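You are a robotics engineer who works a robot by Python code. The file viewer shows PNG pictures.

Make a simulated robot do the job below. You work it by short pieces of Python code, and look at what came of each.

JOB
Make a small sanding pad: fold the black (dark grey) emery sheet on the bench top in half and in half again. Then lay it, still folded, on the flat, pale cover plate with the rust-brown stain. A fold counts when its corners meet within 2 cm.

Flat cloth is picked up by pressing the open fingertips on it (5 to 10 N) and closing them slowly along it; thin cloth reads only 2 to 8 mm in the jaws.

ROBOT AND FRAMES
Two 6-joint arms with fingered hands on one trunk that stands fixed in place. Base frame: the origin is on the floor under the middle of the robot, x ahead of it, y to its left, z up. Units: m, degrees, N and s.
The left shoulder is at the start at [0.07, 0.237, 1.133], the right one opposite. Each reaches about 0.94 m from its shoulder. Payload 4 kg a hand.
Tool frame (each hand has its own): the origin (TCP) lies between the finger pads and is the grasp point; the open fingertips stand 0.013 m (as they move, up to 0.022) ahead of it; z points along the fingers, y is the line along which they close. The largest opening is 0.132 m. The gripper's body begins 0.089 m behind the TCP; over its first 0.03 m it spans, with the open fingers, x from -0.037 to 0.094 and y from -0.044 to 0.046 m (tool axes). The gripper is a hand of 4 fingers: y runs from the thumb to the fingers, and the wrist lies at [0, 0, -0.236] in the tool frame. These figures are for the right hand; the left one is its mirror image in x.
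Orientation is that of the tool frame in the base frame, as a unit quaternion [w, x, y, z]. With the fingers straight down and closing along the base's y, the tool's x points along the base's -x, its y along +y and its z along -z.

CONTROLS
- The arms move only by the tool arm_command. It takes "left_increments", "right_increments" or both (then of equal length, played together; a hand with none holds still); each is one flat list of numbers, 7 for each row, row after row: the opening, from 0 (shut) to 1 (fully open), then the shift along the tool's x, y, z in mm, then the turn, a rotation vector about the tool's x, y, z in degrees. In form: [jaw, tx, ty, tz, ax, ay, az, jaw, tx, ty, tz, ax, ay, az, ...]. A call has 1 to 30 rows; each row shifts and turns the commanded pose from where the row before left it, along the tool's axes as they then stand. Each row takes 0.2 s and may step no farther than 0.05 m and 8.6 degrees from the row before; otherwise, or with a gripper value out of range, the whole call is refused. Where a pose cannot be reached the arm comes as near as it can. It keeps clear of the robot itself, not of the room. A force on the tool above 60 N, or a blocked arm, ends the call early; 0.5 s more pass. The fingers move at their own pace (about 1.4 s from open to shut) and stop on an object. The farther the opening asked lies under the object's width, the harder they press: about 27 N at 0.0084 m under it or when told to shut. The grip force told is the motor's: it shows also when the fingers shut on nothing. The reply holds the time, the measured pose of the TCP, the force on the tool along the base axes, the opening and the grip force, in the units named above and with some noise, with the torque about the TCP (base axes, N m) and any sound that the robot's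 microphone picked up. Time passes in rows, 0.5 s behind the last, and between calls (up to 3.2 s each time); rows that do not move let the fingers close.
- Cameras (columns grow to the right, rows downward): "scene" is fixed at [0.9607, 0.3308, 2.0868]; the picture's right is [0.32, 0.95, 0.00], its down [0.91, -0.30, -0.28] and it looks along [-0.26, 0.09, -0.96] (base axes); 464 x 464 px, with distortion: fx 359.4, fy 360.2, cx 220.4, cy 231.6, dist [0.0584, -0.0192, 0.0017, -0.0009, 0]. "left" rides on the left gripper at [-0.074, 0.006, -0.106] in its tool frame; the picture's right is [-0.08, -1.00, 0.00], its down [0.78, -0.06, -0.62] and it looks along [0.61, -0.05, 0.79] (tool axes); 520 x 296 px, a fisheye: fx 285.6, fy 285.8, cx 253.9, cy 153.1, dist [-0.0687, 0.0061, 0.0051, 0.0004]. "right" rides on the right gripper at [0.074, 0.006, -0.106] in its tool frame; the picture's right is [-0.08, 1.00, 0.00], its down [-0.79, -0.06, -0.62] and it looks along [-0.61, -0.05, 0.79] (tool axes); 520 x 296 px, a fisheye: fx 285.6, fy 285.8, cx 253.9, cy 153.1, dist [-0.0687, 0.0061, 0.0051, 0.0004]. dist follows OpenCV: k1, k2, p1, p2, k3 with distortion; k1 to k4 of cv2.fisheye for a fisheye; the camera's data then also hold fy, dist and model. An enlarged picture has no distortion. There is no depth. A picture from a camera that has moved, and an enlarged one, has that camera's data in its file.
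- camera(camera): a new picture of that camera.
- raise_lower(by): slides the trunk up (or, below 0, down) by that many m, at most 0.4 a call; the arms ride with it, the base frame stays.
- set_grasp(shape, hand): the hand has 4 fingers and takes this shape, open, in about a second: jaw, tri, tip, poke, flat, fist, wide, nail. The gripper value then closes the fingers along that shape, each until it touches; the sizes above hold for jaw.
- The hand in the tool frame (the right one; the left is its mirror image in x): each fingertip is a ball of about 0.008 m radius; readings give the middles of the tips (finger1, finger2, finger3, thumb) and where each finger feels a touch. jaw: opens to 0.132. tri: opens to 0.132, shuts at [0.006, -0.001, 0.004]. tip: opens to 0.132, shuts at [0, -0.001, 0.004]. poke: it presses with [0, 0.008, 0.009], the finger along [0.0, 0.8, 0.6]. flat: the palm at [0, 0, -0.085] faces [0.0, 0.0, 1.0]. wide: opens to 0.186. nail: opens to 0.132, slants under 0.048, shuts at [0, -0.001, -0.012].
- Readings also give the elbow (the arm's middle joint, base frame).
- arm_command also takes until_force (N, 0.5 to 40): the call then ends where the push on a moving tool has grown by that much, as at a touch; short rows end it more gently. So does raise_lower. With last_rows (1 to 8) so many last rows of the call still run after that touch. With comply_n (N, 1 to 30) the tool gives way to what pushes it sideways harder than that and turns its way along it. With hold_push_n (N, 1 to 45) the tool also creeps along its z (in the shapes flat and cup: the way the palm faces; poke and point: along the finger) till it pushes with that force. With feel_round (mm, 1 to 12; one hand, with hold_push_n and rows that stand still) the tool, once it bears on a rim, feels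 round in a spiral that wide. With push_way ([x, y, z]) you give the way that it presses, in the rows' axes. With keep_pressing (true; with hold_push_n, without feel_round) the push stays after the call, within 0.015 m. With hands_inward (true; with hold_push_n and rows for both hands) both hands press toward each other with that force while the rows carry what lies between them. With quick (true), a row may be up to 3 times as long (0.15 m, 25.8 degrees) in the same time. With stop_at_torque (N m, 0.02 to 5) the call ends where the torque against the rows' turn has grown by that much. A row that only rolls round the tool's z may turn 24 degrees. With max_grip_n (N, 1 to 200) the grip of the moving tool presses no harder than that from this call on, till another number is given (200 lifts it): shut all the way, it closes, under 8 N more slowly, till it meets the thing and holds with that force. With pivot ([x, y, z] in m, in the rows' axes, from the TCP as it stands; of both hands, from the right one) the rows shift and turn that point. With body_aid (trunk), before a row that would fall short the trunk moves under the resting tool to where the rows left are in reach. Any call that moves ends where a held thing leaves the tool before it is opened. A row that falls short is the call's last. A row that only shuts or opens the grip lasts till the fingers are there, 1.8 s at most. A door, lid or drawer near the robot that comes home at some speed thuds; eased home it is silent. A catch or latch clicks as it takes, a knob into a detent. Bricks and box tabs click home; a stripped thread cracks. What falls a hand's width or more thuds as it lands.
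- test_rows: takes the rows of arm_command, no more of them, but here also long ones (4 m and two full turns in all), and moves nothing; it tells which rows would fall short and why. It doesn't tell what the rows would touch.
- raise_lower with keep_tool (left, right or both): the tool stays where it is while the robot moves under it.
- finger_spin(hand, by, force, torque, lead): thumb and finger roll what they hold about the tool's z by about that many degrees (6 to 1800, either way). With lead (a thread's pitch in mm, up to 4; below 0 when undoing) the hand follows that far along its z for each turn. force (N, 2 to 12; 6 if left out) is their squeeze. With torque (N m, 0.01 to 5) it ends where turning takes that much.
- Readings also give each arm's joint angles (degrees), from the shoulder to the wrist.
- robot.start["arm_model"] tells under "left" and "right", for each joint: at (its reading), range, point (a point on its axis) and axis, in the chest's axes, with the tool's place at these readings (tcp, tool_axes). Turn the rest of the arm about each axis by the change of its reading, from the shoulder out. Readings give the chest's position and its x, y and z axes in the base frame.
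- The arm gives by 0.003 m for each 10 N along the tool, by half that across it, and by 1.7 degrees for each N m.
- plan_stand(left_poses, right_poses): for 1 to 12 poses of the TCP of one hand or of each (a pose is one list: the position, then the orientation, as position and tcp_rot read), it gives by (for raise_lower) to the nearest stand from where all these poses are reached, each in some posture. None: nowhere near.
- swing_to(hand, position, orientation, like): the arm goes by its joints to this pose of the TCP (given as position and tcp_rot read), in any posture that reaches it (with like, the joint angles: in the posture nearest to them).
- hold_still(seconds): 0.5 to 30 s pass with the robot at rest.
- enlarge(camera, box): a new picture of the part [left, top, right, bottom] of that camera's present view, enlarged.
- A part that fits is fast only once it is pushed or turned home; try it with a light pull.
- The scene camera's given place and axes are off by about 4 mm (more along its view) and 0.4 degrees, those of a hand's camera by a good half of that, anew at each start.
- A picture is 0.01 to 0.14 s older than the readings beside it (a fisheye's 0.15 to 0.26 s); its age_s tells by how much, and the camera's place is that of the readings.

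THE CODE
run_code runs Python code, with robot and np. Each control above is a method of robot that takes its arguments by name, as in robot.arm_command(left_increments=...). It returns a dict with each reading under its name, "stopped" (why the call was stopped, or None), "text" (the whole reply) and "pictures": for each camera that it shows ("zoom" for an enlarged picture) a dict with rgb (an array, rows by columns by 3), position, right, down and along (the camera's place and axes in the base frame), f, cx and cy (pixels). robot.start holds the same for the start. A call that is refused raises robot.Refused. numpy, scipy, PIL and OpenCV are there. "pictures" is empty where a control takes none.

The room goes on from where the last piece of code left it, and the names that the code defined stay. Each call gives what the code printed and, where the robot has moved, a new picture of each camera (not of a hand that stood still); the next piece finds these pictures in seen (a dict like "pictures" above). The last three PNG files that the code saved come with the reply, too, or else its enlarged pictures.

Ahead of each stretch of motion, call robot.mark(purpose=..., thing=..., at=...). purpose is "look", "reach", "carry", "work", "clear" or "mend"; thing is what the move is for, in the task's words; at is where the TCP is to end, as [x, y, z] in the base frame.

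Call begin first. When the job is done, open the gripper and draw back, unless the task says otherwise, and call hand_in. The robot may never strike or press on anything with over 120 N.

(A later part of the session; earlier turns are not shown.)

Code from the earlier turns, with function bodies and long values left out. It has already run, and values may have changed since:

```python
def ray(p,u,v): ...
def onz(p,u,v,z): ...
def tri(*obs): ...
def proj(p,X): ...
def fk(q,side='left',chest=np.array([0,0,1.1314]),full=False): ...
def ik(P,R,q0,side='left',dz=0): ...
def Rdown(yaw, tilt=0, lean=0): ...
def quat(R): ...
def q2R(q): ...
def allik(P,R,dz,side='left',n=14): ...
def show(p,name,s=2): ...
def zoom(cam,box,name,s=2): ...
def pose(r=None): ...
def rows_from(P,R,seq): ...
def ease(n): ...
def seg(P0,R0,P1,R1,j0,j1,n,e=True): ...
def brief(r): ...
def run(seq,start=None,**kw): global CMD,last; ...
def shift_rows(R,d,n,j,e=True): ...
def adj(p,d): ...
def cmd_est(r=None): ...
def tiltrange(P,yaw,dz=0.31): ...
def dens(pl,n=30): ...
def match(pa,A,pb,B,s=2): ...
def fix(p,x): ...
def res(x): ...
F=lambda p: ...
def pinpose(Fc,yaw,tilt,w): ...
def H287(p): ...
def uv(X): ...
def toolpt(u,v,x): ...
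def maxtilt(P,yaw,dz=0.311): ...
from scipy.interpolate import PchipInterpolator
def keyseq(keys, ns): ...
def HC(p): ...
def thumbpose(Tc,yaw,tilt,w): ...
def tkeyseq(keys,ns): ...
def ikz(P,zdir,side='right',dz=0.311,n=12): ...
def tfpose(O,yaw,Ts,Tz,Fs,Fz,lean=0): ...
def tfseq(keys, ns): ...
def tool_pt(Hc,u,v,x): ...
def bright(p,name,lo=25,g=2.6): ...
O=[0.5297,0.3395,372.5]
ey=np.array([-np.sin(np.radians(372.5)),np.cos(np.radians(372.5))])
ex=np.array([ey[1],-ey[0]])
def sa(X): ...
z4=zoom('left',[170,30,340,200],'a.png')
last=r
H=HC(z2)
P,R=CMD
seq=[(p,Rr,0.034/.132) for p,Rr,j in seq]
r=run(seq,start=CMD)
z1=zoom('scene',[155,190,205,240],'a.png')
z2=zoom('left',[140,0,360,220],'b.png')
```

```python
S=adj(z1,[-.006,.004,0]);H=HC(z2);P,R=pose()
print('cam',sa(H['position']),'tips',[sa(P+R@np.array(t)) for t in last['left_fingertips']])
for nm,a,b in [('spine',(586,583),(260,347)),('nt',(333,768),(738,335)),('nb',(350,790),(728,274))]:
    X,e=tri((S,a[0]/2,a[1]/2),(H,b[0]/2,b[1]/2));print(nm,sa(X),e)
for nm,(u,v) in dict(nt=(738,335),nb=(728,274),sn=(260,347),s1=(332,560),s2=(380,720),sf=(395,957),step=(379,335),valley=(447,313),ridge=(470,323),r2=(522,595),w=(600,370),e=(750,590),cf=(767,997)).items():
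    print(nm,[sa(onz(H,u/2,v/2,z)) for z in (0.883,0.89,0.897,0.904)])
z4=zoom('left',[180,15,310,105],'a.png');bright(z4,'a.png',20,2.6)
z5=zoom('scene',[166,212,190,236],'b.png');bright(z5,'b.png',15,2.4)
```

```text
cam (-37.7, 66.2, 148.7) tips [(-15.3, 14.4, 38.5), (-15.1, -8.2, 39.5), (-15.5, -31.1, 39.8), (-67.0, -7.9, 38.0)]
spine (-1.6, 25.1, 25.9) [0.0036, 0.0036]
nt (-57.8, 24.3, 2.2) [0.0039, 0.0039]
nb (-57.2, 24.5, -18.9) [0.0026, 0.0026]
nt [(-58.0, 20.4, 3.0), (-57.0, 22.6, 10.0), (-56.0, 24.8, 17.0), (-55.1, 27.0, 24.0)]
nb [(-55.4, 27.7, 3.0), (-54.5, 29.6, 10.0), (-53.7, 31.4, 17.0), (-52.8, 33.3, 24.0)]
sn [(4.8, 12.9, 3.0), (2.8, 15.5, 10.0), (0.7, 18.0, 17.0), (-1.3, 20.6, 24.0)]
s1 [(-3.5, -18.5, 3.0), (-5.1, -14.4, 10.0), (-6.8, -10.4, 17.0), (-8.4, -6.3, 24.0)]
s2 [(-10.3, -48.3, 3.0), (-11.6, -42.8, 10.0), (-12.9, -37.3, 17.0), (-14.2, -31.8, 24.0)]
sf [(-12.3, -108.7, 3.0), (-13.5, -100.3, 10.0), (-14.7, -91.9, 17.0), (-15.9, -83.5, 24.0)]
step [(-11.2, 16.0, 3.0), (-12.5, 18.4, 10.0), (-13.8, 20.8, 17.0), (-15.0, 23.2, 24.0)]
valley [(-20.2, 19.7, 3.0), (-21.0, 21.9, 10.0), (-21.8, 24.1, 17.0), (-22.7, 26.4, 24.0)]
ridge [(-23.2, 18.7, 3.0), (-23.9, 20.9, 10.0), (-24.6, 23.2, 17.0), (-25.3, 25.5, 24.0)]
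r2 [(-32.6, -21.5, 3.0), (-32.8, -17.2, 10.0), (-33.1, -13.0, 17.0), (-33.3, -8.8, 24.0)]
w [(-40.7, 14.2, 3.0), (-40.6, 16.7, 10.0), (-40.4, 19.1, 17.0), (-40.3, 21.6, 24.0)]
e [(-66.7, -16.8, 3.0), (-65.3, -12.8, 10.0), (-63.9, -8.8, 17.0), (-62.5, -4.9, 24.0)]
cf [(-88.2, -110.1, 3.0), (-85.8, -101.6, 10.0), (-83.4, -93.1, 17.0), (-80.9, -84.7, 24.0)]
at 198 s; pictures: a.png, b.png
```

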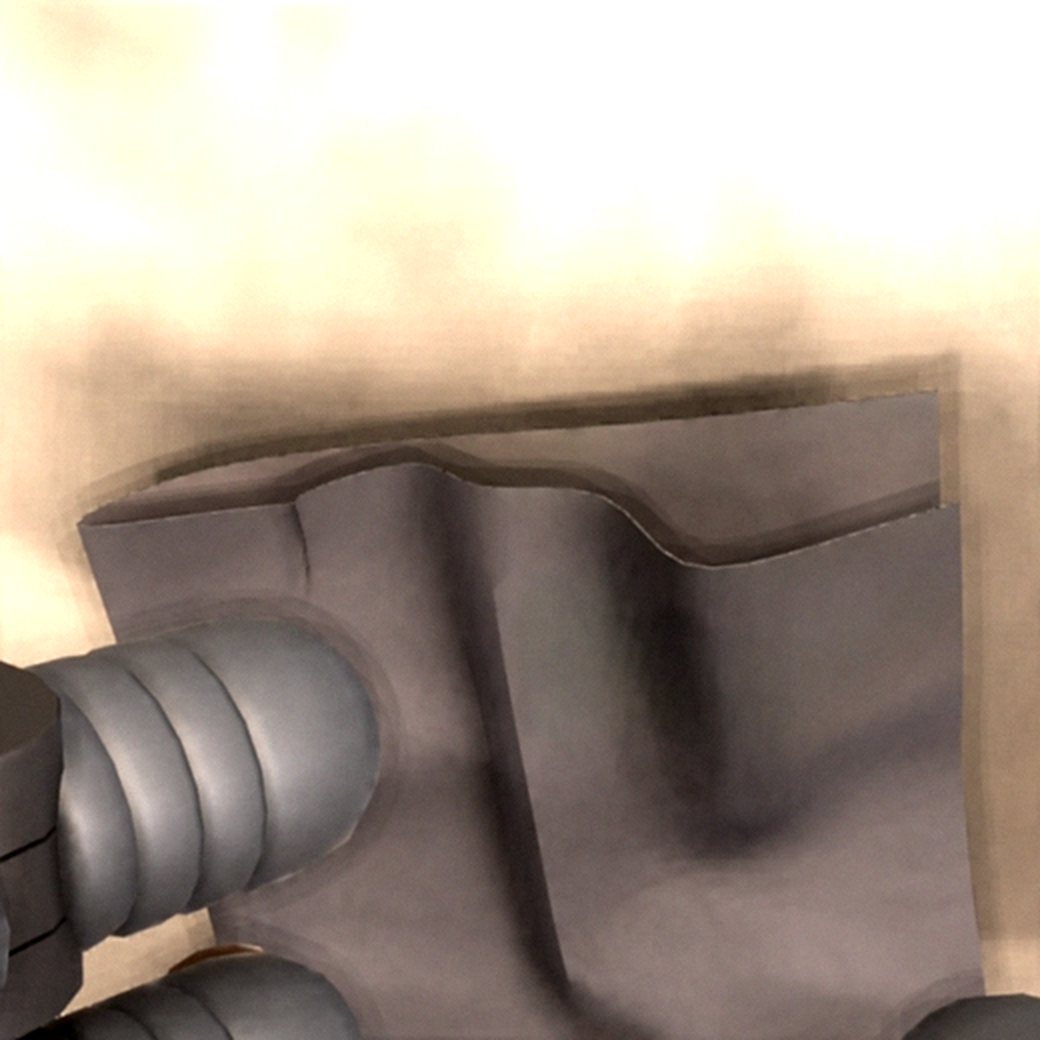

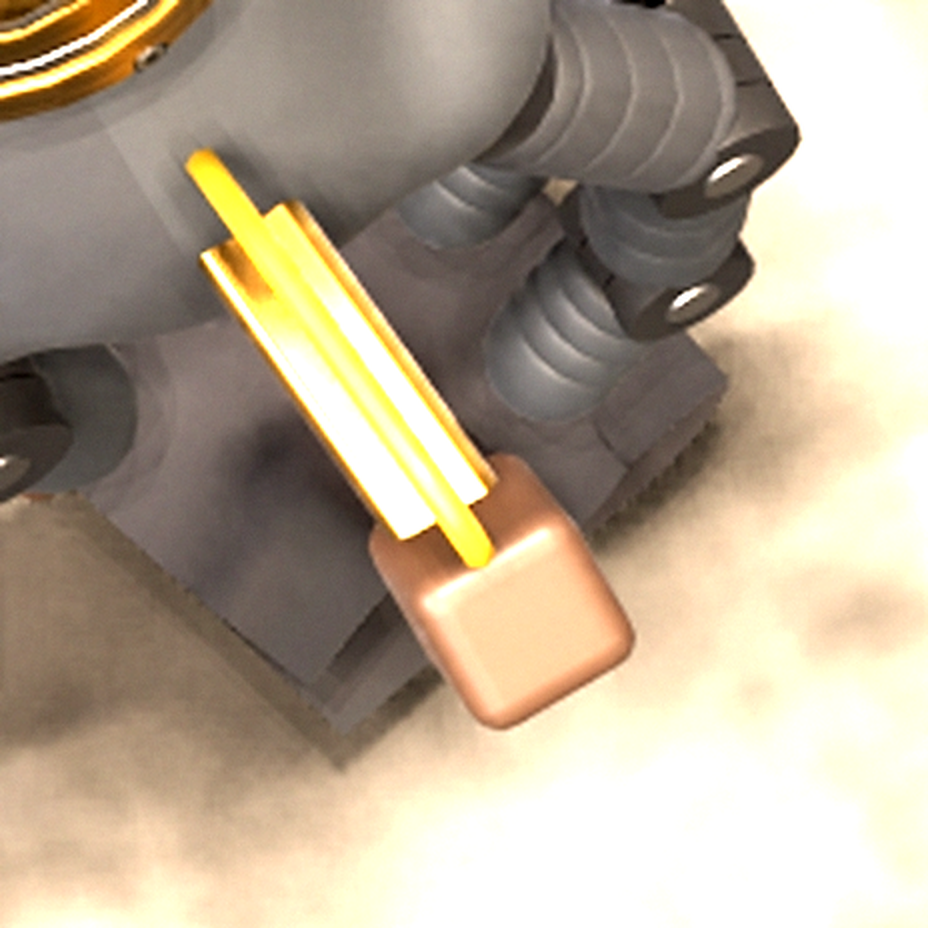

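```python
o=np.array(O[:2])+ey*-0.0035+ex*-0.0095
O3=[float(o[0]),float(o[1]),385.5];print(O3)
P,R=CMD
p1=tfpose(O3[:2],O3[2],-51,32,-10,31)
seq=seg(P,R,p1[0],p1[1],0,0,5)
ws=[30.3,26.7,23,23,23]
seq=[(p,Rr,w/132) for (p,Rr,j),w in zip(seq,ws)]
s2=tfseq([O3+[-51,32,-10,31],O3+[-51,13,-10,12.5],O3+[-51,6.0,-10,5.5],O3+[-51,6.0,-10,5.5]],[3,3,1])
seq+=[(p,Rr,23/132) for p,Rr,j in s2]
for k in range(1,7):
    p=tfpose(O3[:2],O3[2],-51-4*k,6.0,-10,5.5);seq.append((p[0],p[1],(23+4*k)/132))
seq+=[seq[-1]]*2
print(robot.test_rows(left_increments=rows_from(*CMD,seq))['text'])
robot.mark(purpose='mend',thing='emery sheet',at=[float(x) for x in seq[-1][0]])
r=run(seq,start=CMD);print(r['left_ft_torque'])
z1=zoom('scene',[155,190,205,240],'a.png');bright(z1,'a.png',15,1.6)
z2=zoom('left',[140,0,400,260],'b.png');bright(z2,'b.png',20,2)
```

```text
[0.521182726581144, 0.3340267876426683, 385.5]
every row is in reach
left fingertips at the last pose, as now bent (base frame): [[0.546, 0.329, 0.883], [0.525, 0.319, 0.883], [0.504, 0.309, 0.883], [0.547, 0.273, 0.885]]
t 202.8 stop None P [0.5369, 0.2972, 0.8939] q [-0.001, -0.22, 0.976, 0.006] F [-0.1, 1.6, 14.2] open 0.0547 grip 0.0
  tips [[-0.0224, 0.0342, 0.0058], [-0.0002, 0.0353, 0.0061], [0.0234, 0.0353, 0.0062], [-0.0001, -0.0384, 0.0041]] joints [15.7, 7.8, 0.0, 82.7, 6.9, -98.8, 114.4]
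  | left_mean force: [-0.29, 0.19, 13.75]
  | left_touch: [-, -, -, [0.0008, -0.0428, 0.0142]]
  | left joints allow a turn about the tool's z of: [280.0, -50.0]
[0.25, 0.08, 0.0]
at 203 s; pictures: scene, left, a.png, b.png
```

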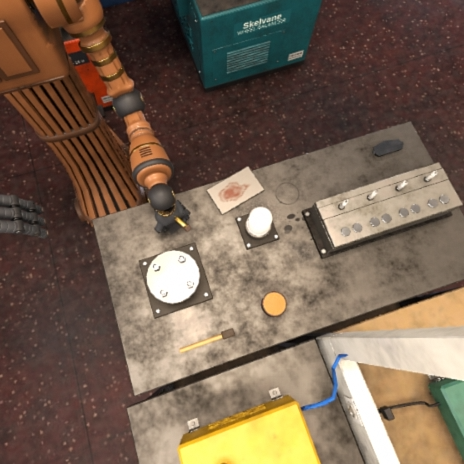

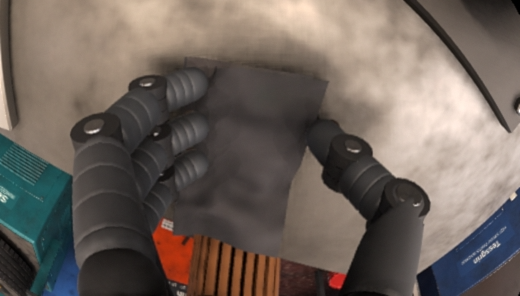

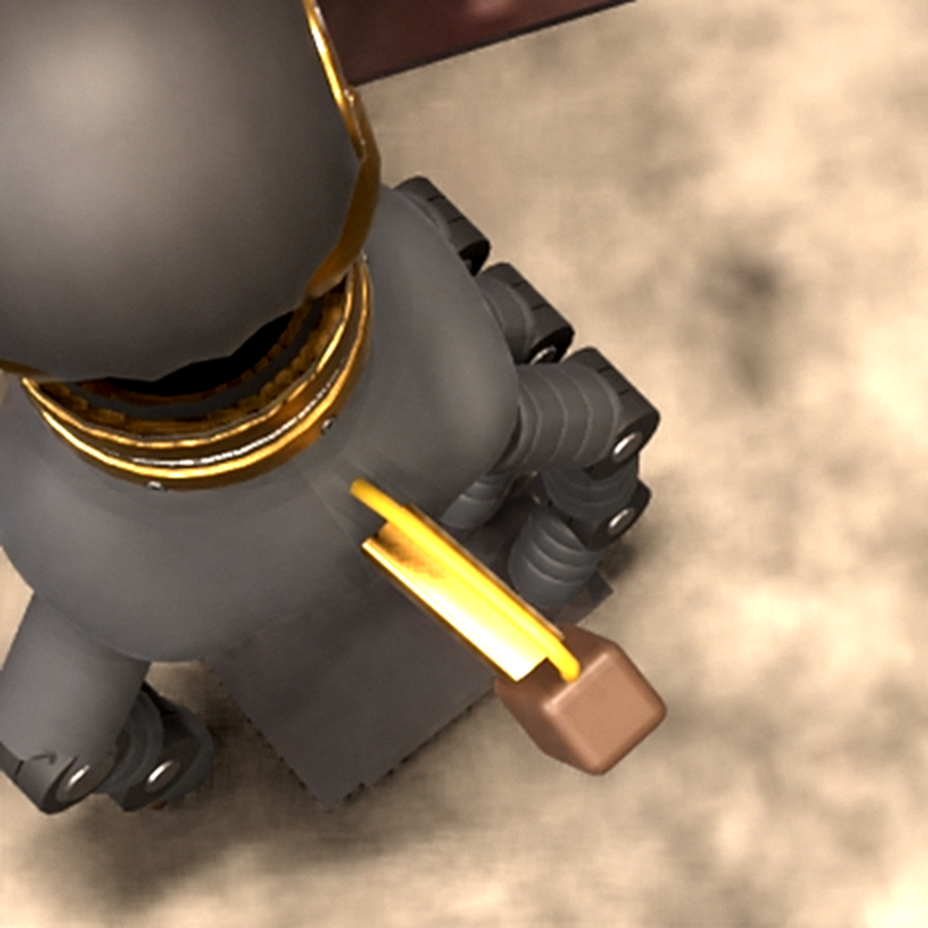

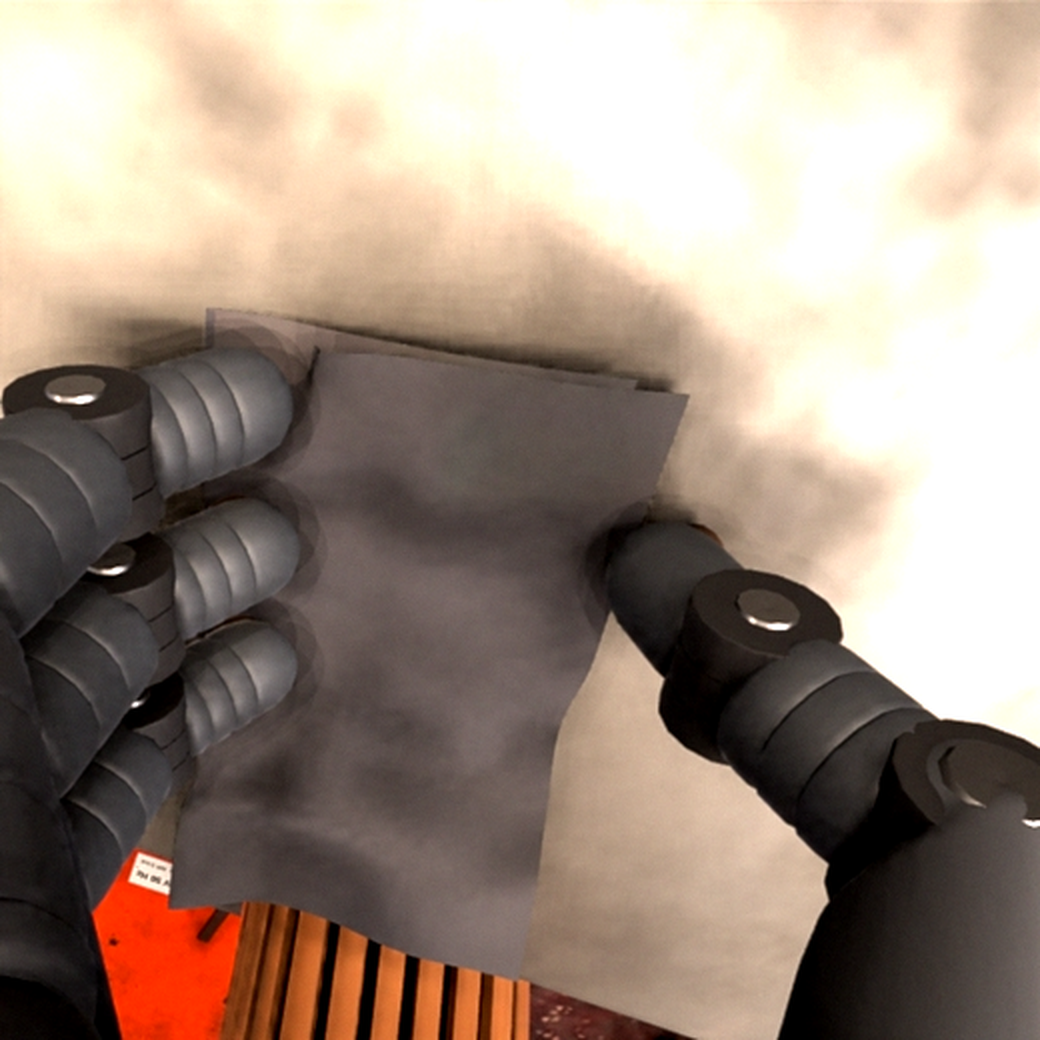

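```python
S=adj(z1,[-.006,.004,0]);H=HC(z2);P,R=pose()
O=O3;ey=np.array([-np.sin(np.radians(O[2])),np.cos(np.radians(O[2]))]);ex=np.array([ey[1],-ey[0]])
print('cam',sa(H['position']),'tips',[sa(P+R@np.array(t)) for t in last['left_fingertips']])
for nm,(u,v) in dict(nt=(689,396),nb=(636,380),sn=(208,308),s1=(203,490),s2=(185,790),sf=(170,908),step=(318,348),e=(650,510),e2=(565,720),cf=(521,978)).items():
    print(nm,[sa(onz(H,u/2,v/2,z)) for z in (0.883,0.89,0.897,0.904)])
z4=zoom('left',[165,35,245,115],'a.png');bright(z4,'a.png',20,2.6)
z5=zoom('scene',[176,210,194,228],'b.png');bright(z5,'b.png',15,2.4)
```

```text
cam (-31.9, 73.0, 119.8) tips [(-5.8, 20.8, 8.5), (-4.6, -1.4, 8.2), (-4.6, -25.0, 8.1), (-78.4, -1.6, 9.3)]
nt [(-68.6, 25.7, 3.0), (-66.4, 28.6, 10.0), (-64.2, 31.4, 17.0), (-62.0, 34.2, 24.0)]
nb [(-60.9, 27.4, 3.0), (-59.1, 30.1, 10.0), (-57.4, 32.8, 17.0), (-55.7, 35.6, 24.0)]
sn [(-3.7, 32.3, 3.0), (-5.4, 34.7, 10.0), (-7.1, 37.2, 17.0), (-8.8, 39.6, 24.0)]
s1 [(-0.9, 5.3, 3.0), (-2.7, 9.4, 10.0), (-4.6, 13.5, 17.0), (-6.4, 17.5, 24.0)]
s2 [(8.0, -61.0, 3.0), (5.6, -52.9, 10.0), (3.2, -44.9, 17.0), (0.9, -36.9, 24.0)]
sf [(15.0, -99.8, 3.0), (12.1, -89.5, 10.0), (9.3, -79.1, 17.0), (6.5, -68.8, 24.0)]
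step [(-17.9, 28.2, 3.0), (-18.8, 30.9, 10.0), (-19.6, 33.6, 17.0), (-20.4, 36.2, 24.0)]
e [(-67.2, 7.7, 3.0), (-65.1, 11.6, 10.0), (-63.0, 15.5, 17.0), (-60.9, 19.4, 24.0)]
e2 [(-61.7, -36.0, 3.0), (-59.9, -29.5, 10.0), (-58.2, -23.0, 17.0), (-56.4, -16.5, 24.0)]
cf [(-65.2, -119.9, 3.0), (-63.2, -108.4, 10.0), (-61.2, -96.8, 17.0), (-59.2, -85.3, 24.0)]
at 203 s; pictures: a.png, b.png
```

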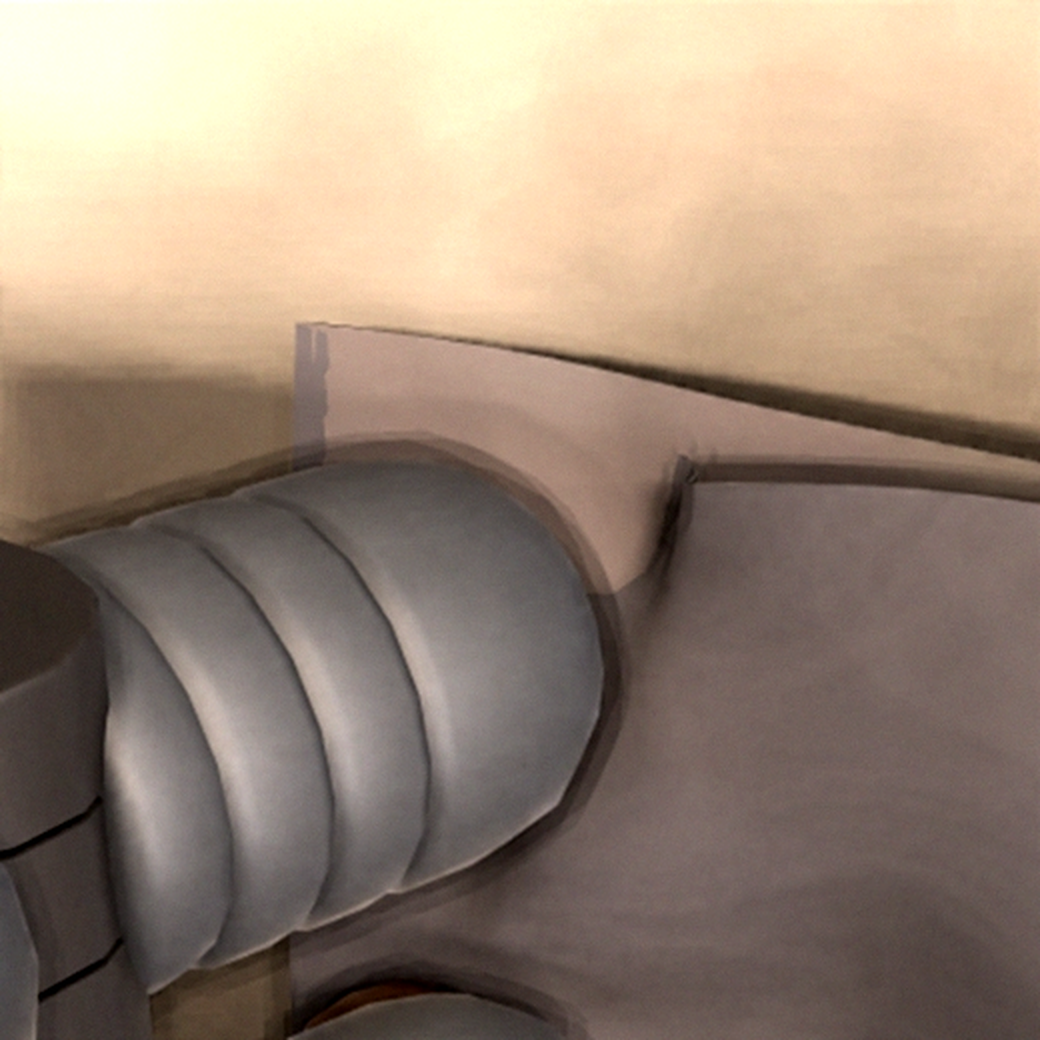

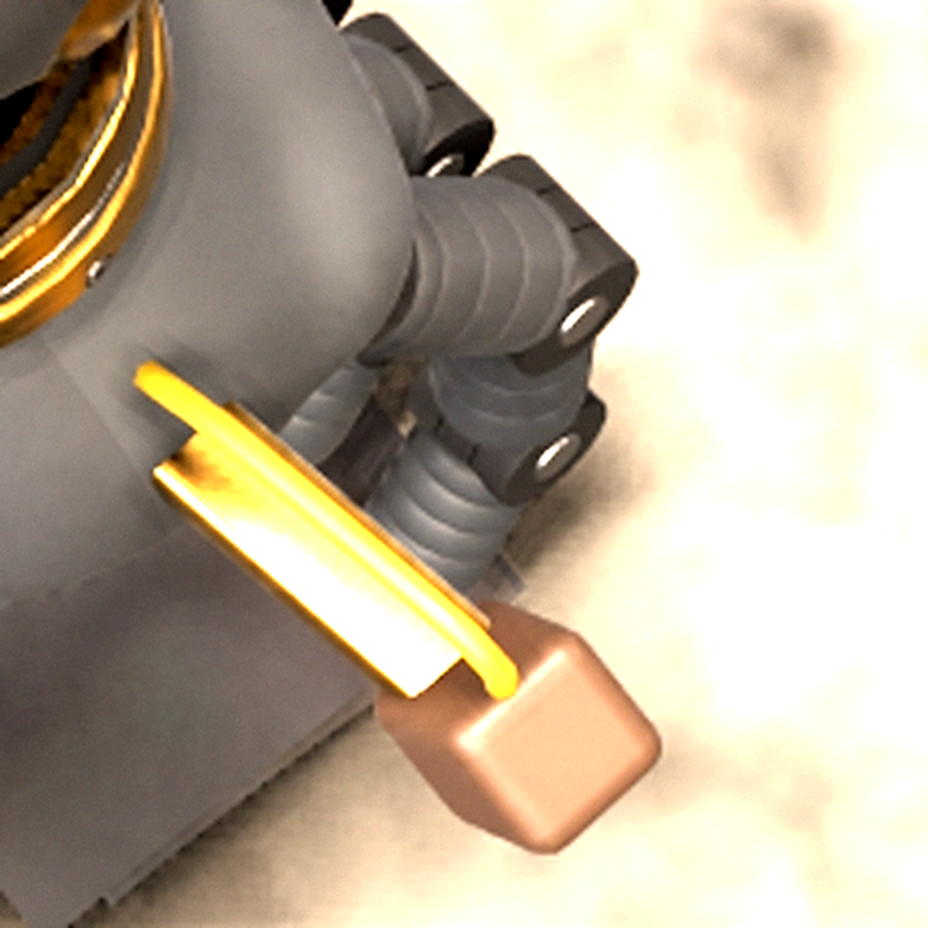

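```python
P,R=CMD;w0=0.047
Fc=P+R@np.array([0,0.008+w0/2,0.005]);print(Fc)
keys=[[*Fc,385.5,-0.5,w0],[Fc[0],Fc[1],0.902,385.5,0,w0],[Fc[0],Fc[1]-0.002,0.93,377,1,w0],[0.517,0.301,0.94,290,6,w0]]
seq=keyseq(keys,[3,3,14])
# opening in steps of at least 3 mm
ws=[47]*6+[50.3,53.6,57,60.3,63.6,67,70]+[70]*7
seq=[(p-Rr@np.array([0,(w-47)/2000,0]),Rr,w/132) for (p,Rr,j),w in zip(seq,ws)]
print(robot.test_rows(left_increments=rows_from(*CMD,seq))['text'])
robot.mark(purpose='reach',thing='emery sheet',at=[float(x) for x in seq[-1][0]])
r=run(seq,start=CMD)
z1=zoom('scene',[155,190,205,240],'a.png');bright(z1,'a.png',15,1.6)
z2=zoom('left',[70,0,350,280],'b.png');bright(z2,'b.png',20,2)
```

```text
[0.5255 0.325  0.8855]
every row is in reach
left fingertips at the last pose, as now bent (base frame): [[0.51, 0.275, 0.939], [0.502, 0.297, 0.939], [0.495, 0.319, 0.939], [0.446, 0.276, 0.948]]
t 207.6 stop None P [0.4753, 0.2872, 0.9475] q [-0.035, 0.574, 0.817, -0.047] F [0.3, -0.4, 0.3] open 0.0698 grip 0.0
  tips [[-0.0232, 0.0422, 0.0059], [0.0, 0.0433, 0.0059], [0.0239, 0.0418, 0.0048], [0.0002, -0.0454, 0.0046]] joints [10.7, 9.9, 0.0, 98.0, 12.6, -114.8, 22.3]
  | left joints allow a turn about the tool's z of: [190.0, -150.0]
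at 208 s; pictures: scene, left, a.png, b.png
```

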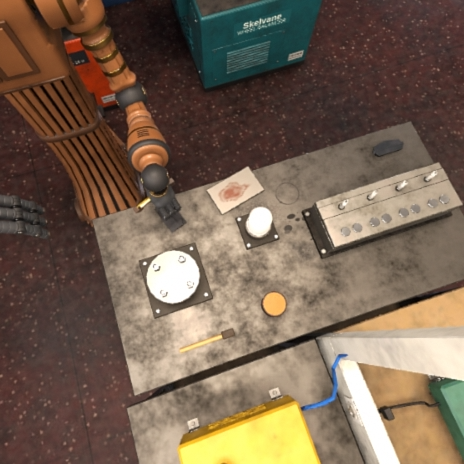

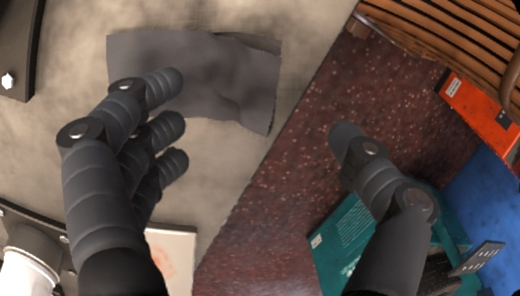

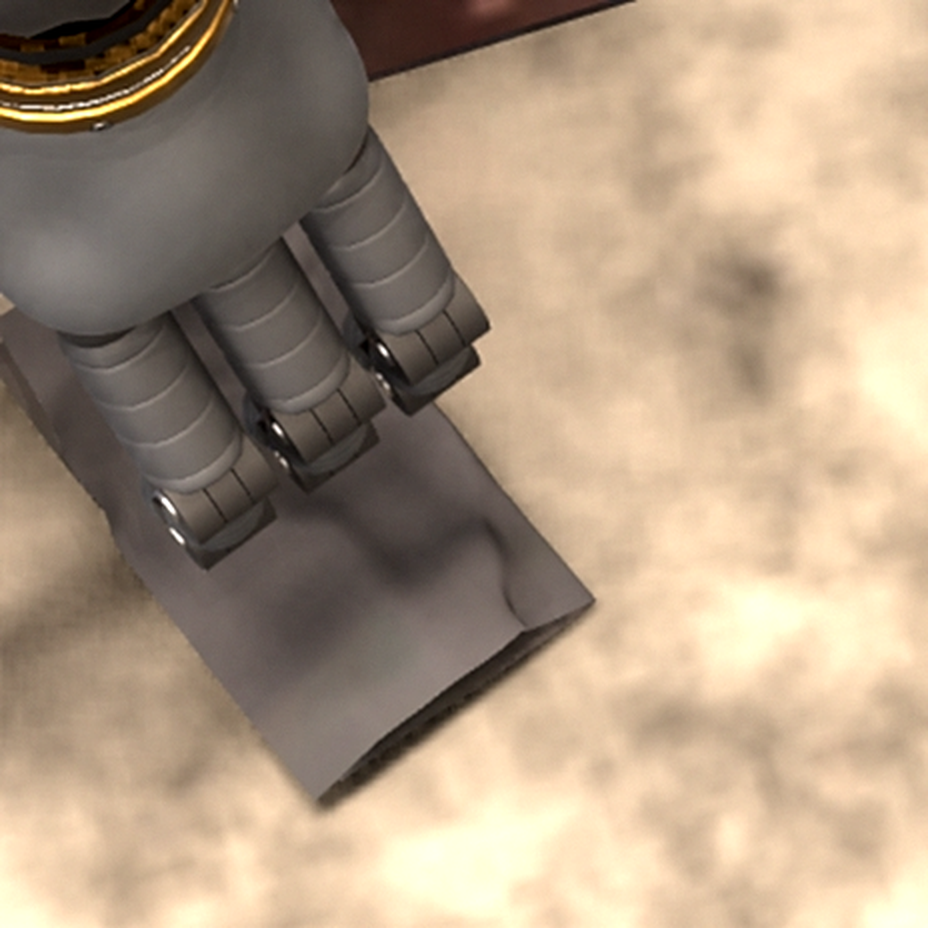

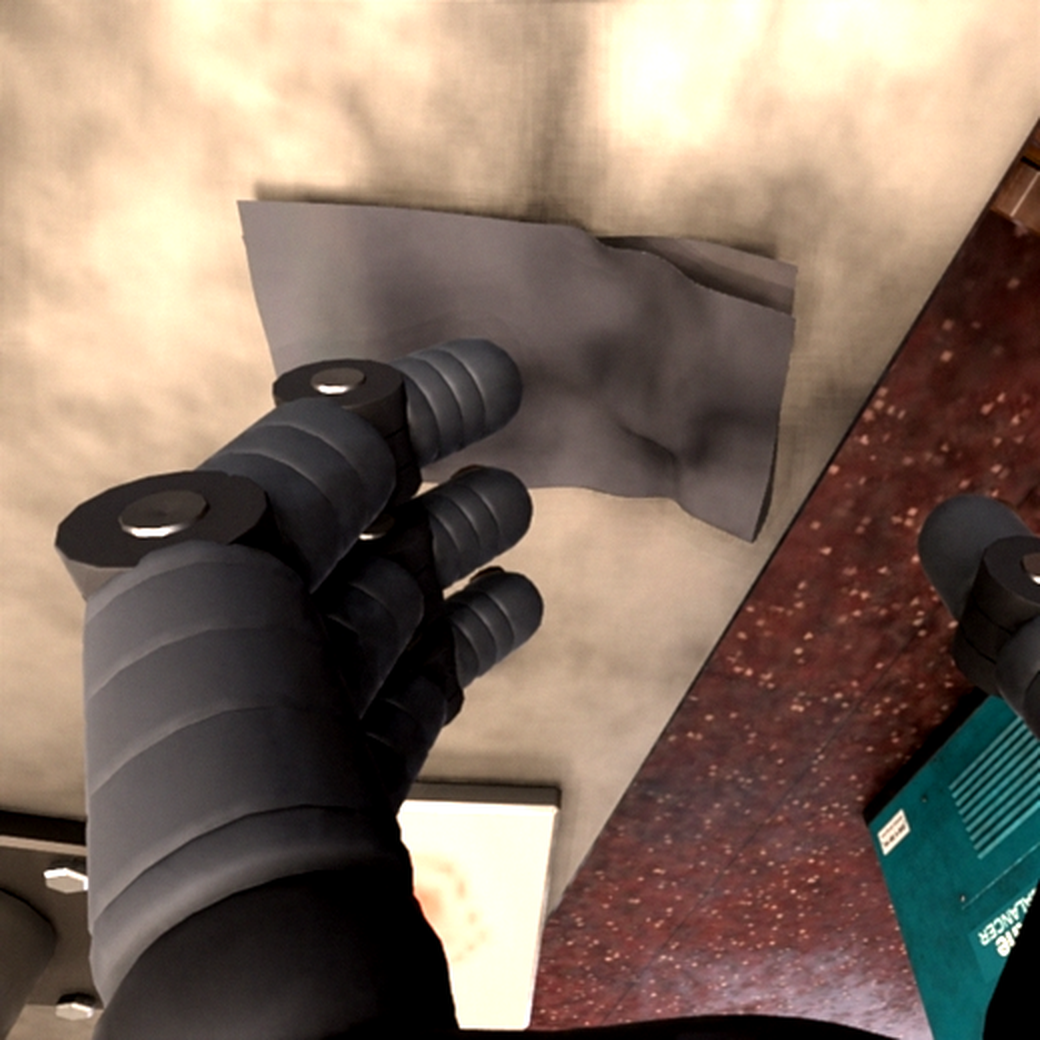

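```python
z1=zoom('scene',[148,186,198,236],'a.png');bright(z1,'a.png',15,1.6)
S=adj(z1,[-.006,.004,0]);H=HC(z2);P,R=pose()
print('cam',H['position'].round(4),'tips',[(P+R@np.array(t)).round(4) for t in last['left_fingertips']])
for nm,(u,v) in dict(nt=(237,201),nb=(242,240),ne=(277,374),ft=(795,318),fb=(797,266),sf=(753,542),sk=(672,498),s1=(560,486),s2=(425,483),e1=(580,228)).items():
    print(nm,[onz(H,u/2,v/2,z).round(4) for z in (0.883,0.89,0.897)])
```

```text
cam [0.5191 0.2257 1.0513] tips [array([0.5219, 0.2794, 0.9366]), array([0.5151, 0.3016, 0.9366]), array([0.5057, 0.3236, 0.9379]), array([0.4323, 0.2719, 0.9482])]
nt [array([0.5721, 0.2867, 0.883 ]), array([0.5699, 0.2842, 0.89  ]), array([0.5677, 0.2816, 0.897 ])]
nb [array([0.5708, 0.2938, 0.883 ]), array([0.5687, 0.2909, 0.89  ]), array([0.5665, 0.2881, 0.897 ])]
ne [array([0.5622, 0.3201, 0.883 ]), array([0.5604, 0.3162, 0.89  ]), array([0.5586, 0.3123, 0.897 ])]
ft [array([0.4605, 0.2656, 0.883 ]), array([0.4629, 0.264 , 0.89  ]), array([0.4654, 0.2623, 0.897 ])]
fb [array([0.4654, 0.2554, 0.883 ]), array([0.4677, 0.2542, 0.89  ]), array([0.4699, 0.253 , 0.897 ])]
sf [array([0.4421, 0.3251, 0.883 ]), array([0.4453, 0.321 , 0.89  ]), array([0.4485, 0.3169, 0.897 ])]
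sk [array([0.4686, 0.3197, 0.883 ]), array([0.4707, 0.3158, 0.89  ]), array([0.4728, 0.3119, 0.897 ])]
s1 [array([0.4966, 0.3262, 0.883 ]), array([0.4975, 0.322 , 0.89  ]), array([0.4984, 0.3178, 0.897 ])]
s2 [array([0.5275, 0.3368, 0.883 ]), array([0.5272, 0.3322, 0.89  ]), array([0.5268, 0.3276, 0.897 ])]
e1 [array([0.5108, 0.2661, 0.883 ]), array([0.5111, 0.2645, 0.89  ]), array([0.5115, 0.2628, 0.897 ])]
at 208 s; pictures: a.png
```

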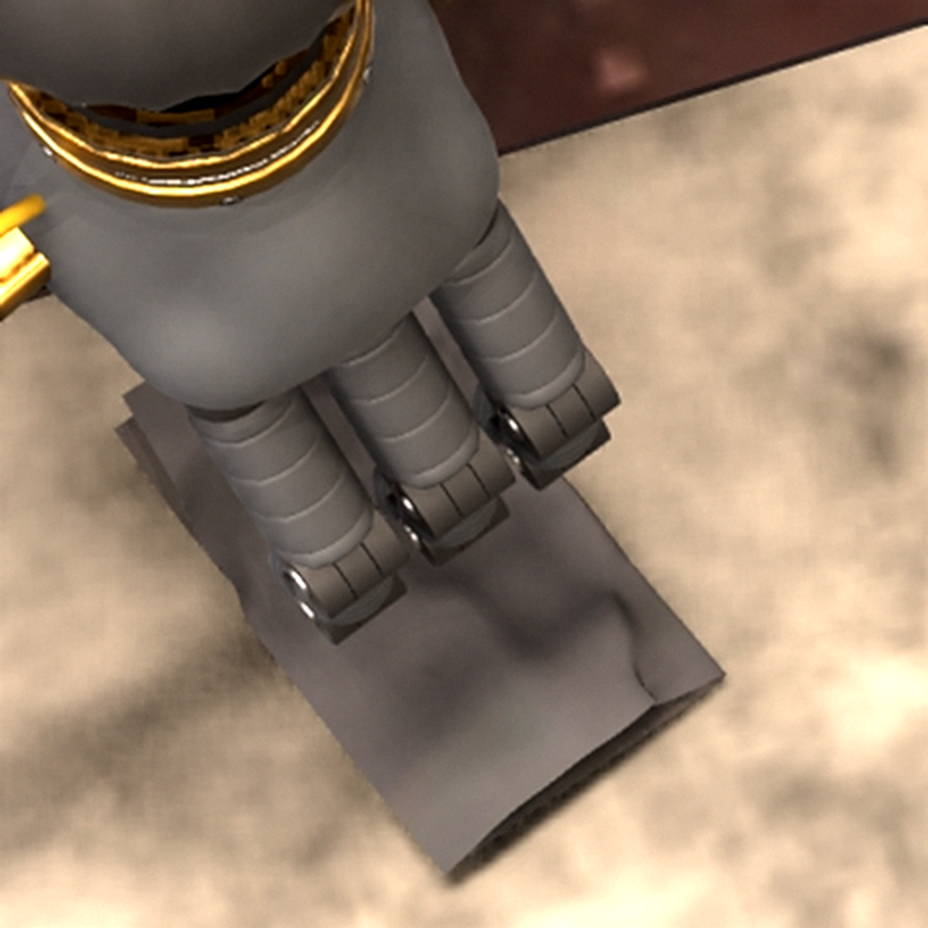

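```python
for nm,a,b in [('nt',(447,876),(237,201)),('nb',(478,852),(242,240)),('ft',(123,397),(795,318)),('fb',(115,430),(797,266))]:
    print(nm,tri((S,a[0]/2,a[1]/2),(H,b[0]/2,b[1]/2)),[onz(S,a[0]/2,a[1]/2,z).round(4) for z in (0.885,0.895)])
print('sn',[onz(S,725/2,676/2,z).round(4) for z in (0.885,0.895)],'s',onz(S,565/2,475/2,.884).round(4))
print('plate B',onz(H,556/2,806/2,.889).round(4))
```

```text
nt (array([0.5737, 0.286 , 0.8807]), [0.0018, 0.0018]) [array([0.5761, 0.2847, 0.885 ]), array([0.5793, 0.2851, 0.895 ])]
nb (array([0.5717, 0.2927, 0.8825]), [0.0015, 0.0015]) [array([0.5735, 0.2915, 0.885 ]), array([0.5766, 0.2919, 0.895 ])]
ft (array([0.4769, 0.2558, 0.9213]), [0.0029, 0.0029]) [array([0.4652, 0.2529, 0.885 ]), array([0.4693, 0.2535, 0.895 ])]
fb (array([0.4737, 0.2515, 0.8991]), [0.0031, 0.0031]) [array([0.4712, 0.2496, 0.885 ]), array([0.4752, 0.2503, 0.895 ])]
sn [array([0.5551, 0.3455, 0.885 ]), array([0.5584, 0.3454, 0.895 ])] s [0.5067 0.3283 0.884 ]
plate B [0.4607 0.4471 0.889 ]
at 208 s; pictures: none, as the robot has not moved
```

```python
print('finger front',onz(H,531/2,508/2,0.9366).round(4))
keys=[[0.517,0.301,0.94,290,6,0.07],[0.516,0.3032,0.908,288,6,0.07],[0.516,0.3032,0.8875,288,6,0.07]]
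seq=keyseq(keys,[4,4])
robot.mark(purpose='reach',thing='emery sheet',at=[float(x) for x in seq[-1][0]])
r=run(seq,start=CMD)
z1=zoom('scene',[148,186,198,236],'a.png');bright(z1,'a.png',15,1.6)
z2=zoom('left',[70,0,370,296],'b.png');bright(z2,'b.png',20,2)
```

```text
finger front [0.5071 0.3002 0.9366]
t 209.7 stop None P [0.4733, 0.2913, 0.8991] q [-0.031, 0.586, 0.808, -0.04] F [-1.0, 0.2, 6.9] open 0.0698 grip 0.0
  tips [[-0.0232, 0.0422, 0.0059], [0.0, 0.0433, 0.0059], [0.0239, 0.0418, 0.0048], [0.0002, -0.0454, 0.0046]] joints [8.8, 9.4, 0.0, 92.2, 11.3, -106.5, 18.9]
  | left joints allow a turn about the tool's z of: [190.0, -150.0]
at 210 s; pictures: scene, left, a.png, b.png
```

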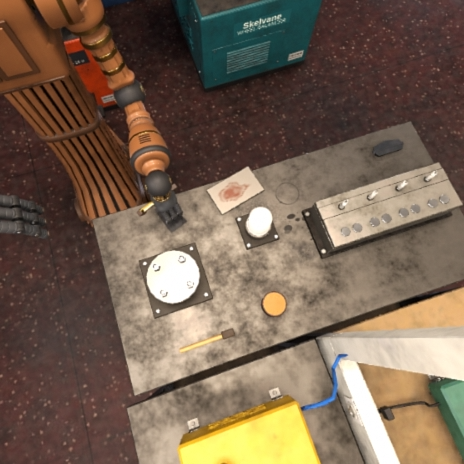

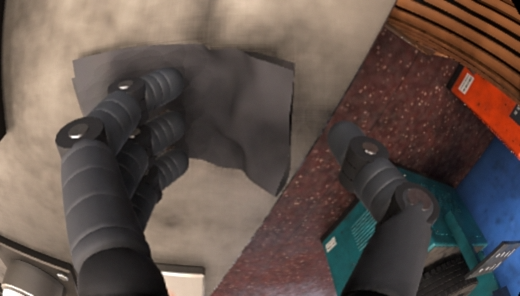

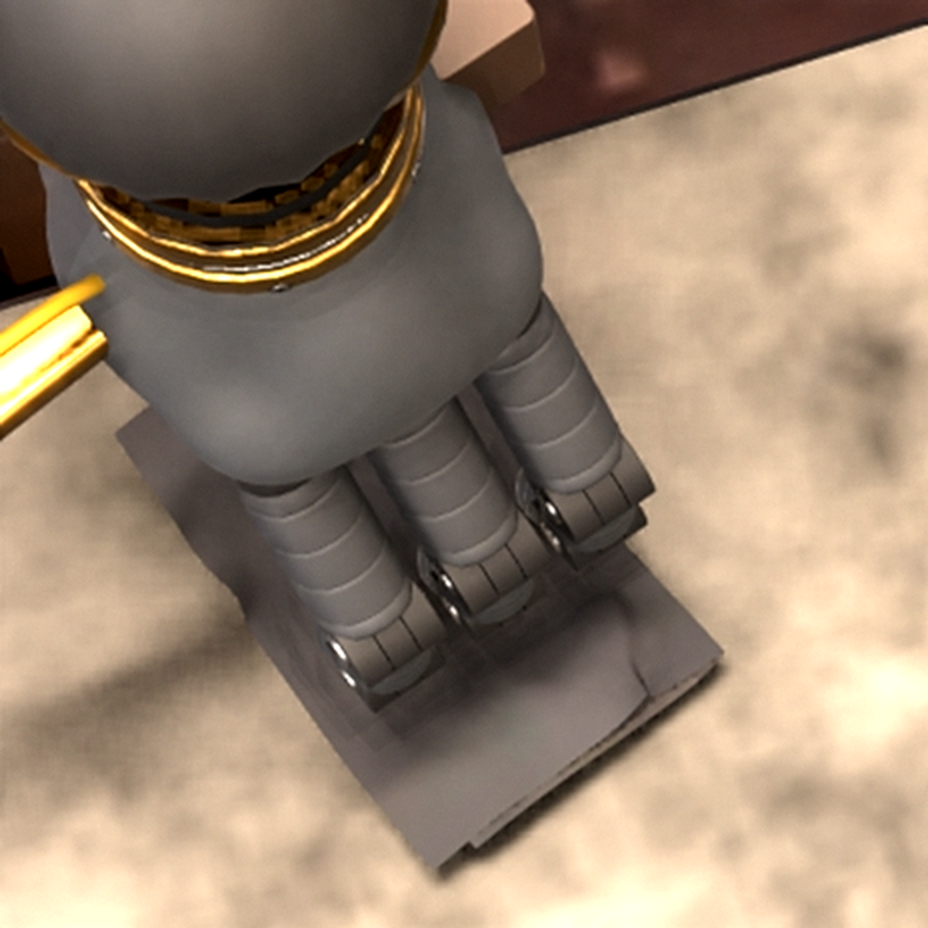

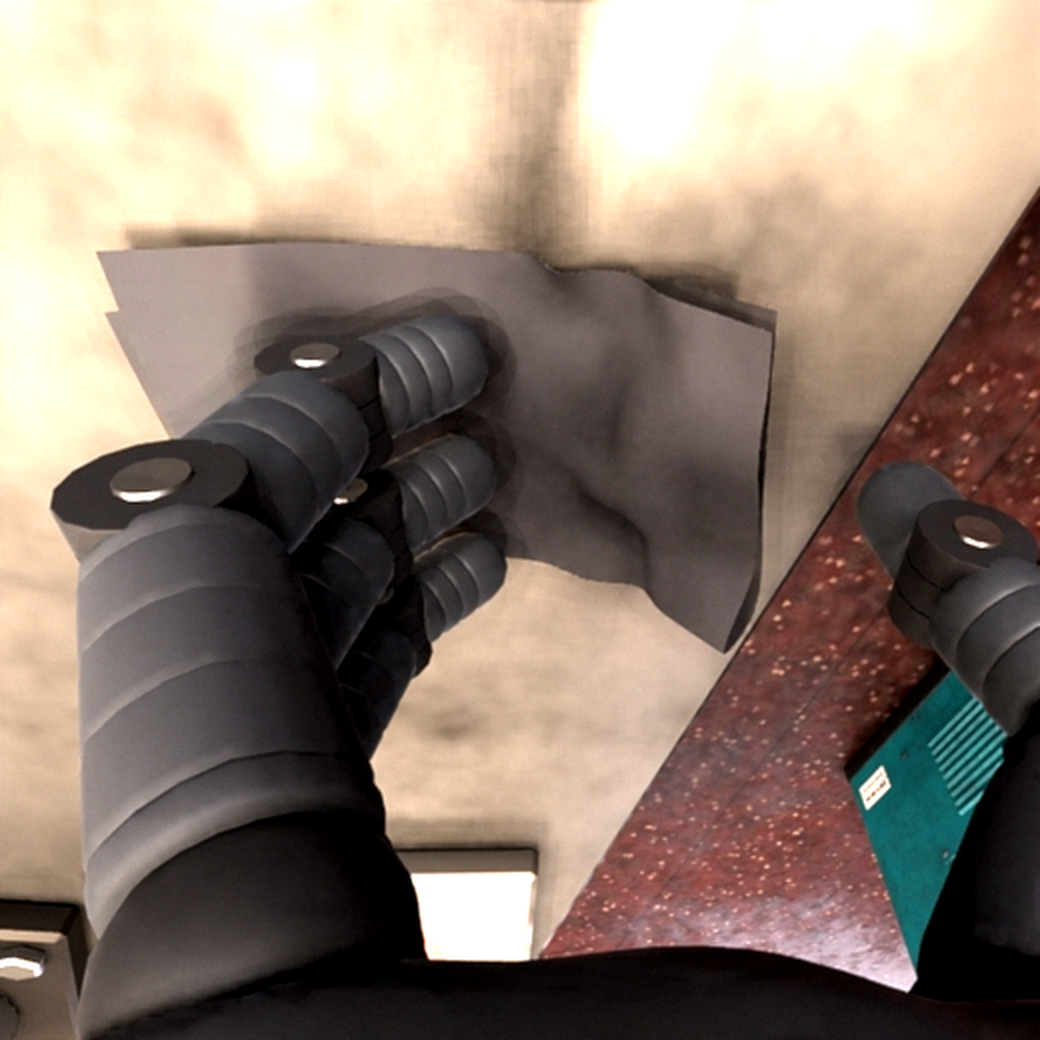

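```python
S=adj(z1,[-.010,.005,0]);H=HC(z2);P,R=pose()
tip=P+R@np.array(last['left_fingertips'][1])
O=[tip[0],tip[1],288];ey=np.array([-np.sin(np.radians(O[2])),np.cos(np.radians(O[2]))]);ex=np.array([ey[1],-ey[0]])
print(tip,'cam',sa(H['position']))
for nm,a,b in [('nt',(438,868),(97,252)),('nb',(475,846),(105,313)),('ft',(116,434),(772,333))]:
    X,e=tri((S,a[0]/2,a[1]/2),(H,b[0]/2,b[1]/2));print(nm,sa(X),e)
print('sn',sa(onz(S,725/2,653/2,.888)))
for nm,(u,v) in dict(nt=(97,252),nb=(105,313),ft=(772,333),fb=(776,312),sf=(726,653),fm=(762,480),s=(520,558),e=(520,252)).items():
    print(nm,[sa(onz(H,u/2,v/2,z)) for z in (0.883,0.89,0.897,0.904)])
print('fronts',[sa(onz(H,u/2,v/2,0.890)) for u,v in [(488,360),(496,478),(505,565)]])
```

```text
[0.5137 0.3045 0.8889] cam (-23.3, 73.4, 123.0)
nt (47.7, 36.3, 5.8) [0.0001, 0.0001]
nb (48.9, 28.2, 8.0) [0.0004, 0.0004]
ft (-48.8, 38.7, 33.4) [0.0002, 0.0002]
sn (45.8, -30.6, 8.0)
nt [(49.4, 35.4, 3.0), (45.2, 37.6, 10.0), (40.9, 39.8, 17.0), (36.7, 42.0, 24.0)]
nb [(51.9, 25.8, 3.0), (47.5, 28.6, 10.0), (43.1, 31.4, 17.0), (38.8, 34.2, 24.0)]
ft [(-57.8, 26.8, 3.0), (-55.8, 29.6, 10.0), (-53.8, 32.3, 17.0), (-51.8, 35.0, 24.0)]
fb [(-57.9, 30.7, 3.0), (-55.9, 33.2, 10.0), (-53.8, 35.7, 17.0), (-51.8, 38.1, 24.0)]
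sf [(-60.3, -56.4, 3.0), (-58.2, -48.9, 10.0), (-56.0, -41.3, 17.0), (-53.9, -33.7, 24.0)]
fm [(-61.1, -4.5, 3.0), (-58.9, 0.1, 10.0), (-56.7, 4.6, 17.0), (-54.5, 9.1, 24.0)]
s [(-10.8, -25.2, 3.0), (-11.6, -19.5, 10.0), (-12.3, -13.7, 17.0), (-13.0, -8.0, 24.0)]
e [(-14.0, 38.6, 3.0), (-14.6, 40.6, 10.0), (-15.1, 42.7, 17.0), (-15.7, 44.7, 24.0)]
fronts [(-8.5, 23.1, 10.0), (-8.2, -0.2, 10.0), (-8.5, -21.3, 10.0)]
at 210 s; pictures: none, as the robot has not moved
```

```python
def keyseq_q(keys,ns,w_now=None):
    t=np.r_[0,np.cumsum(ns)];K=np.array(keys,float)
    f=PchipInterpolator(np.r_[-1,t,t[-1]+1],np.vstack([K[0],K,K[-1]]),axis=0)
    A=f(np.arange(1,t[-1]+1));w=K[0,5] if w_now is None else w_now;out=[]
    for i,k in enumerate(A):
        # the opening changes by 3.2 mm or more, or not at all; each leg ends on its key
        j=np.searchsorted(t,i+1);wk=K[j,5]
        cand=k[5]
        if abs(cand-wk)<0.0032: cand=wk
        if abs(cand-w)>=0.0031: w=cand
        out.append(pinpose(k[:3],k[3],k[4],w))
    return out
keys=[[0.516,0.3032,0.8875,288,6,0.07],[0.485,0.3015,0.8875,285,1,0.07],[0.449,0.30,0.887,282,-19,0.054],[0.449,0.30,0.887,282,-20,0.021],[0.449,0.30,0.8868,282,16,0.021]]
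seq=keyseq_q(keys,[4,6,6,8])
print([float(round(s[2]*132,1)) for s in seq])
for p,Rr,j in seq:
    w=j*.132;T=p+Rr@np.array([0,-0.010-w/2,0.0035]);print(T.round(3),end=' ')
print(robot.test_rows(left_increments=rows_from(*CMD,seq))['text'])
```

```text
[70.0, 70.0, 70.0, 70.0, 70.0, 70.0, 64.7, 61.3, 57.7, 54.0, 49.1, 42.3, 34.8, 28.0, 21.0, 21.0, 21.0, 21.0, 21.0, 21.0, 21.0, 21.0, 21.0, 21.0]
[0.429 0.276 0.898] [0.42  0.277 0.896] [0.409 0.278 0.893] [0.4   0.279 0.891] [0.392 0.279 0.886] [0.384 0.28  0.88 ] [0.382 0.282 0.874] [0.38  0.284 0.869] [0.38  0.285 0.866] [0.382 0.286 0.865] [0.387 0.287 0.866] [0.393 0.288 0.868] [0.4   0.29  0.871] [0.406 0.291 0.873] [0.413 0.292 0.875] [0.413 0.292 0.875] [0.412 0.292 0.876] [0.412 0.292 0.879] [0.411 0.292 0.883] [0.411 0.292 0.887] [0.411 0.292 0.891] [0.412 0.292 0.895] [0.412 0.292 0.898] [0.413 0.292 0.899] every row is in reach
left fingertips at the last pose, as now bent (base frame): [[0.474, 0.283, 0.878], [0.469, 0.305, 0.878], [0.463, 0.327, 0.879], [0.388, 0.288, 0.904]]
at 210 s; pictures: scene
```

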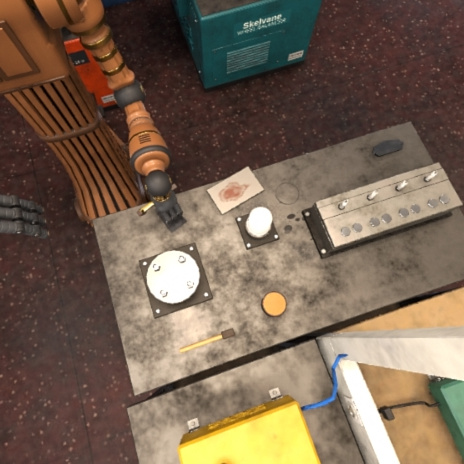

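```python
keys=[[0.516,0.3032,0.8875,288,6,0.07],[0.486,0.3015,0.8875,285,1,0.07],[0.451,0.30,0.887,281,-20,0.054],[0.451,0.30,0.887,281,-22,0.025],[0.451,0.30,0.8868,281,16,0.025]]
seq=keyseq_q(keys,[4,6,8,8])
print([float(round(s[2]*132,1)) for s in seq])
robot.mark(purpose='work',thing='emery sheet',at=[float(x) for x in seq[-1][0]])
r=run(seq,start=CMD)
z1=zoom('scene',[140,165,200,225],'a.png');bright(z1,'a.png',15,1.6)
z2=zoom('left',[90,0,390,296],'b.png');bright(z2,'b.png',20,2)
```

```text
[70.0, 70.0, 70.0, 70.0, 70.0, 70.0, 64.3, 60.9, 57.3, 54.0, 50.4, 46.0, 41.2, 36.4, 32.0, 28.4, 25.0, 25.0, 25.0, 25.0, 25.0, 25.0, 25.0, 25.0, 25.0, 25.0]
t 215.4 stop None P [0.4324, 0.2977, 0.8983] q [-0.087, 0.631, 0.764, -0.107] F [0.0, 1.2, 8.5] open 0.0246 grip 0.1
  tips [[-0.0227, 0.0192, 0.005], [0.0005, 0.0187, 0.004], [0.0229, 0.0194, 0.0051], [-0.0001, -0.022, 0.0039]] joints [8.5, 11.0, 0.0, 91.0, 14.4, -115.0, 12.1]
  | left joints allow a turn about the tool's z of: [180.0, -160.0]
at 215 s; pictures: scene, left, a.png, b.png
```

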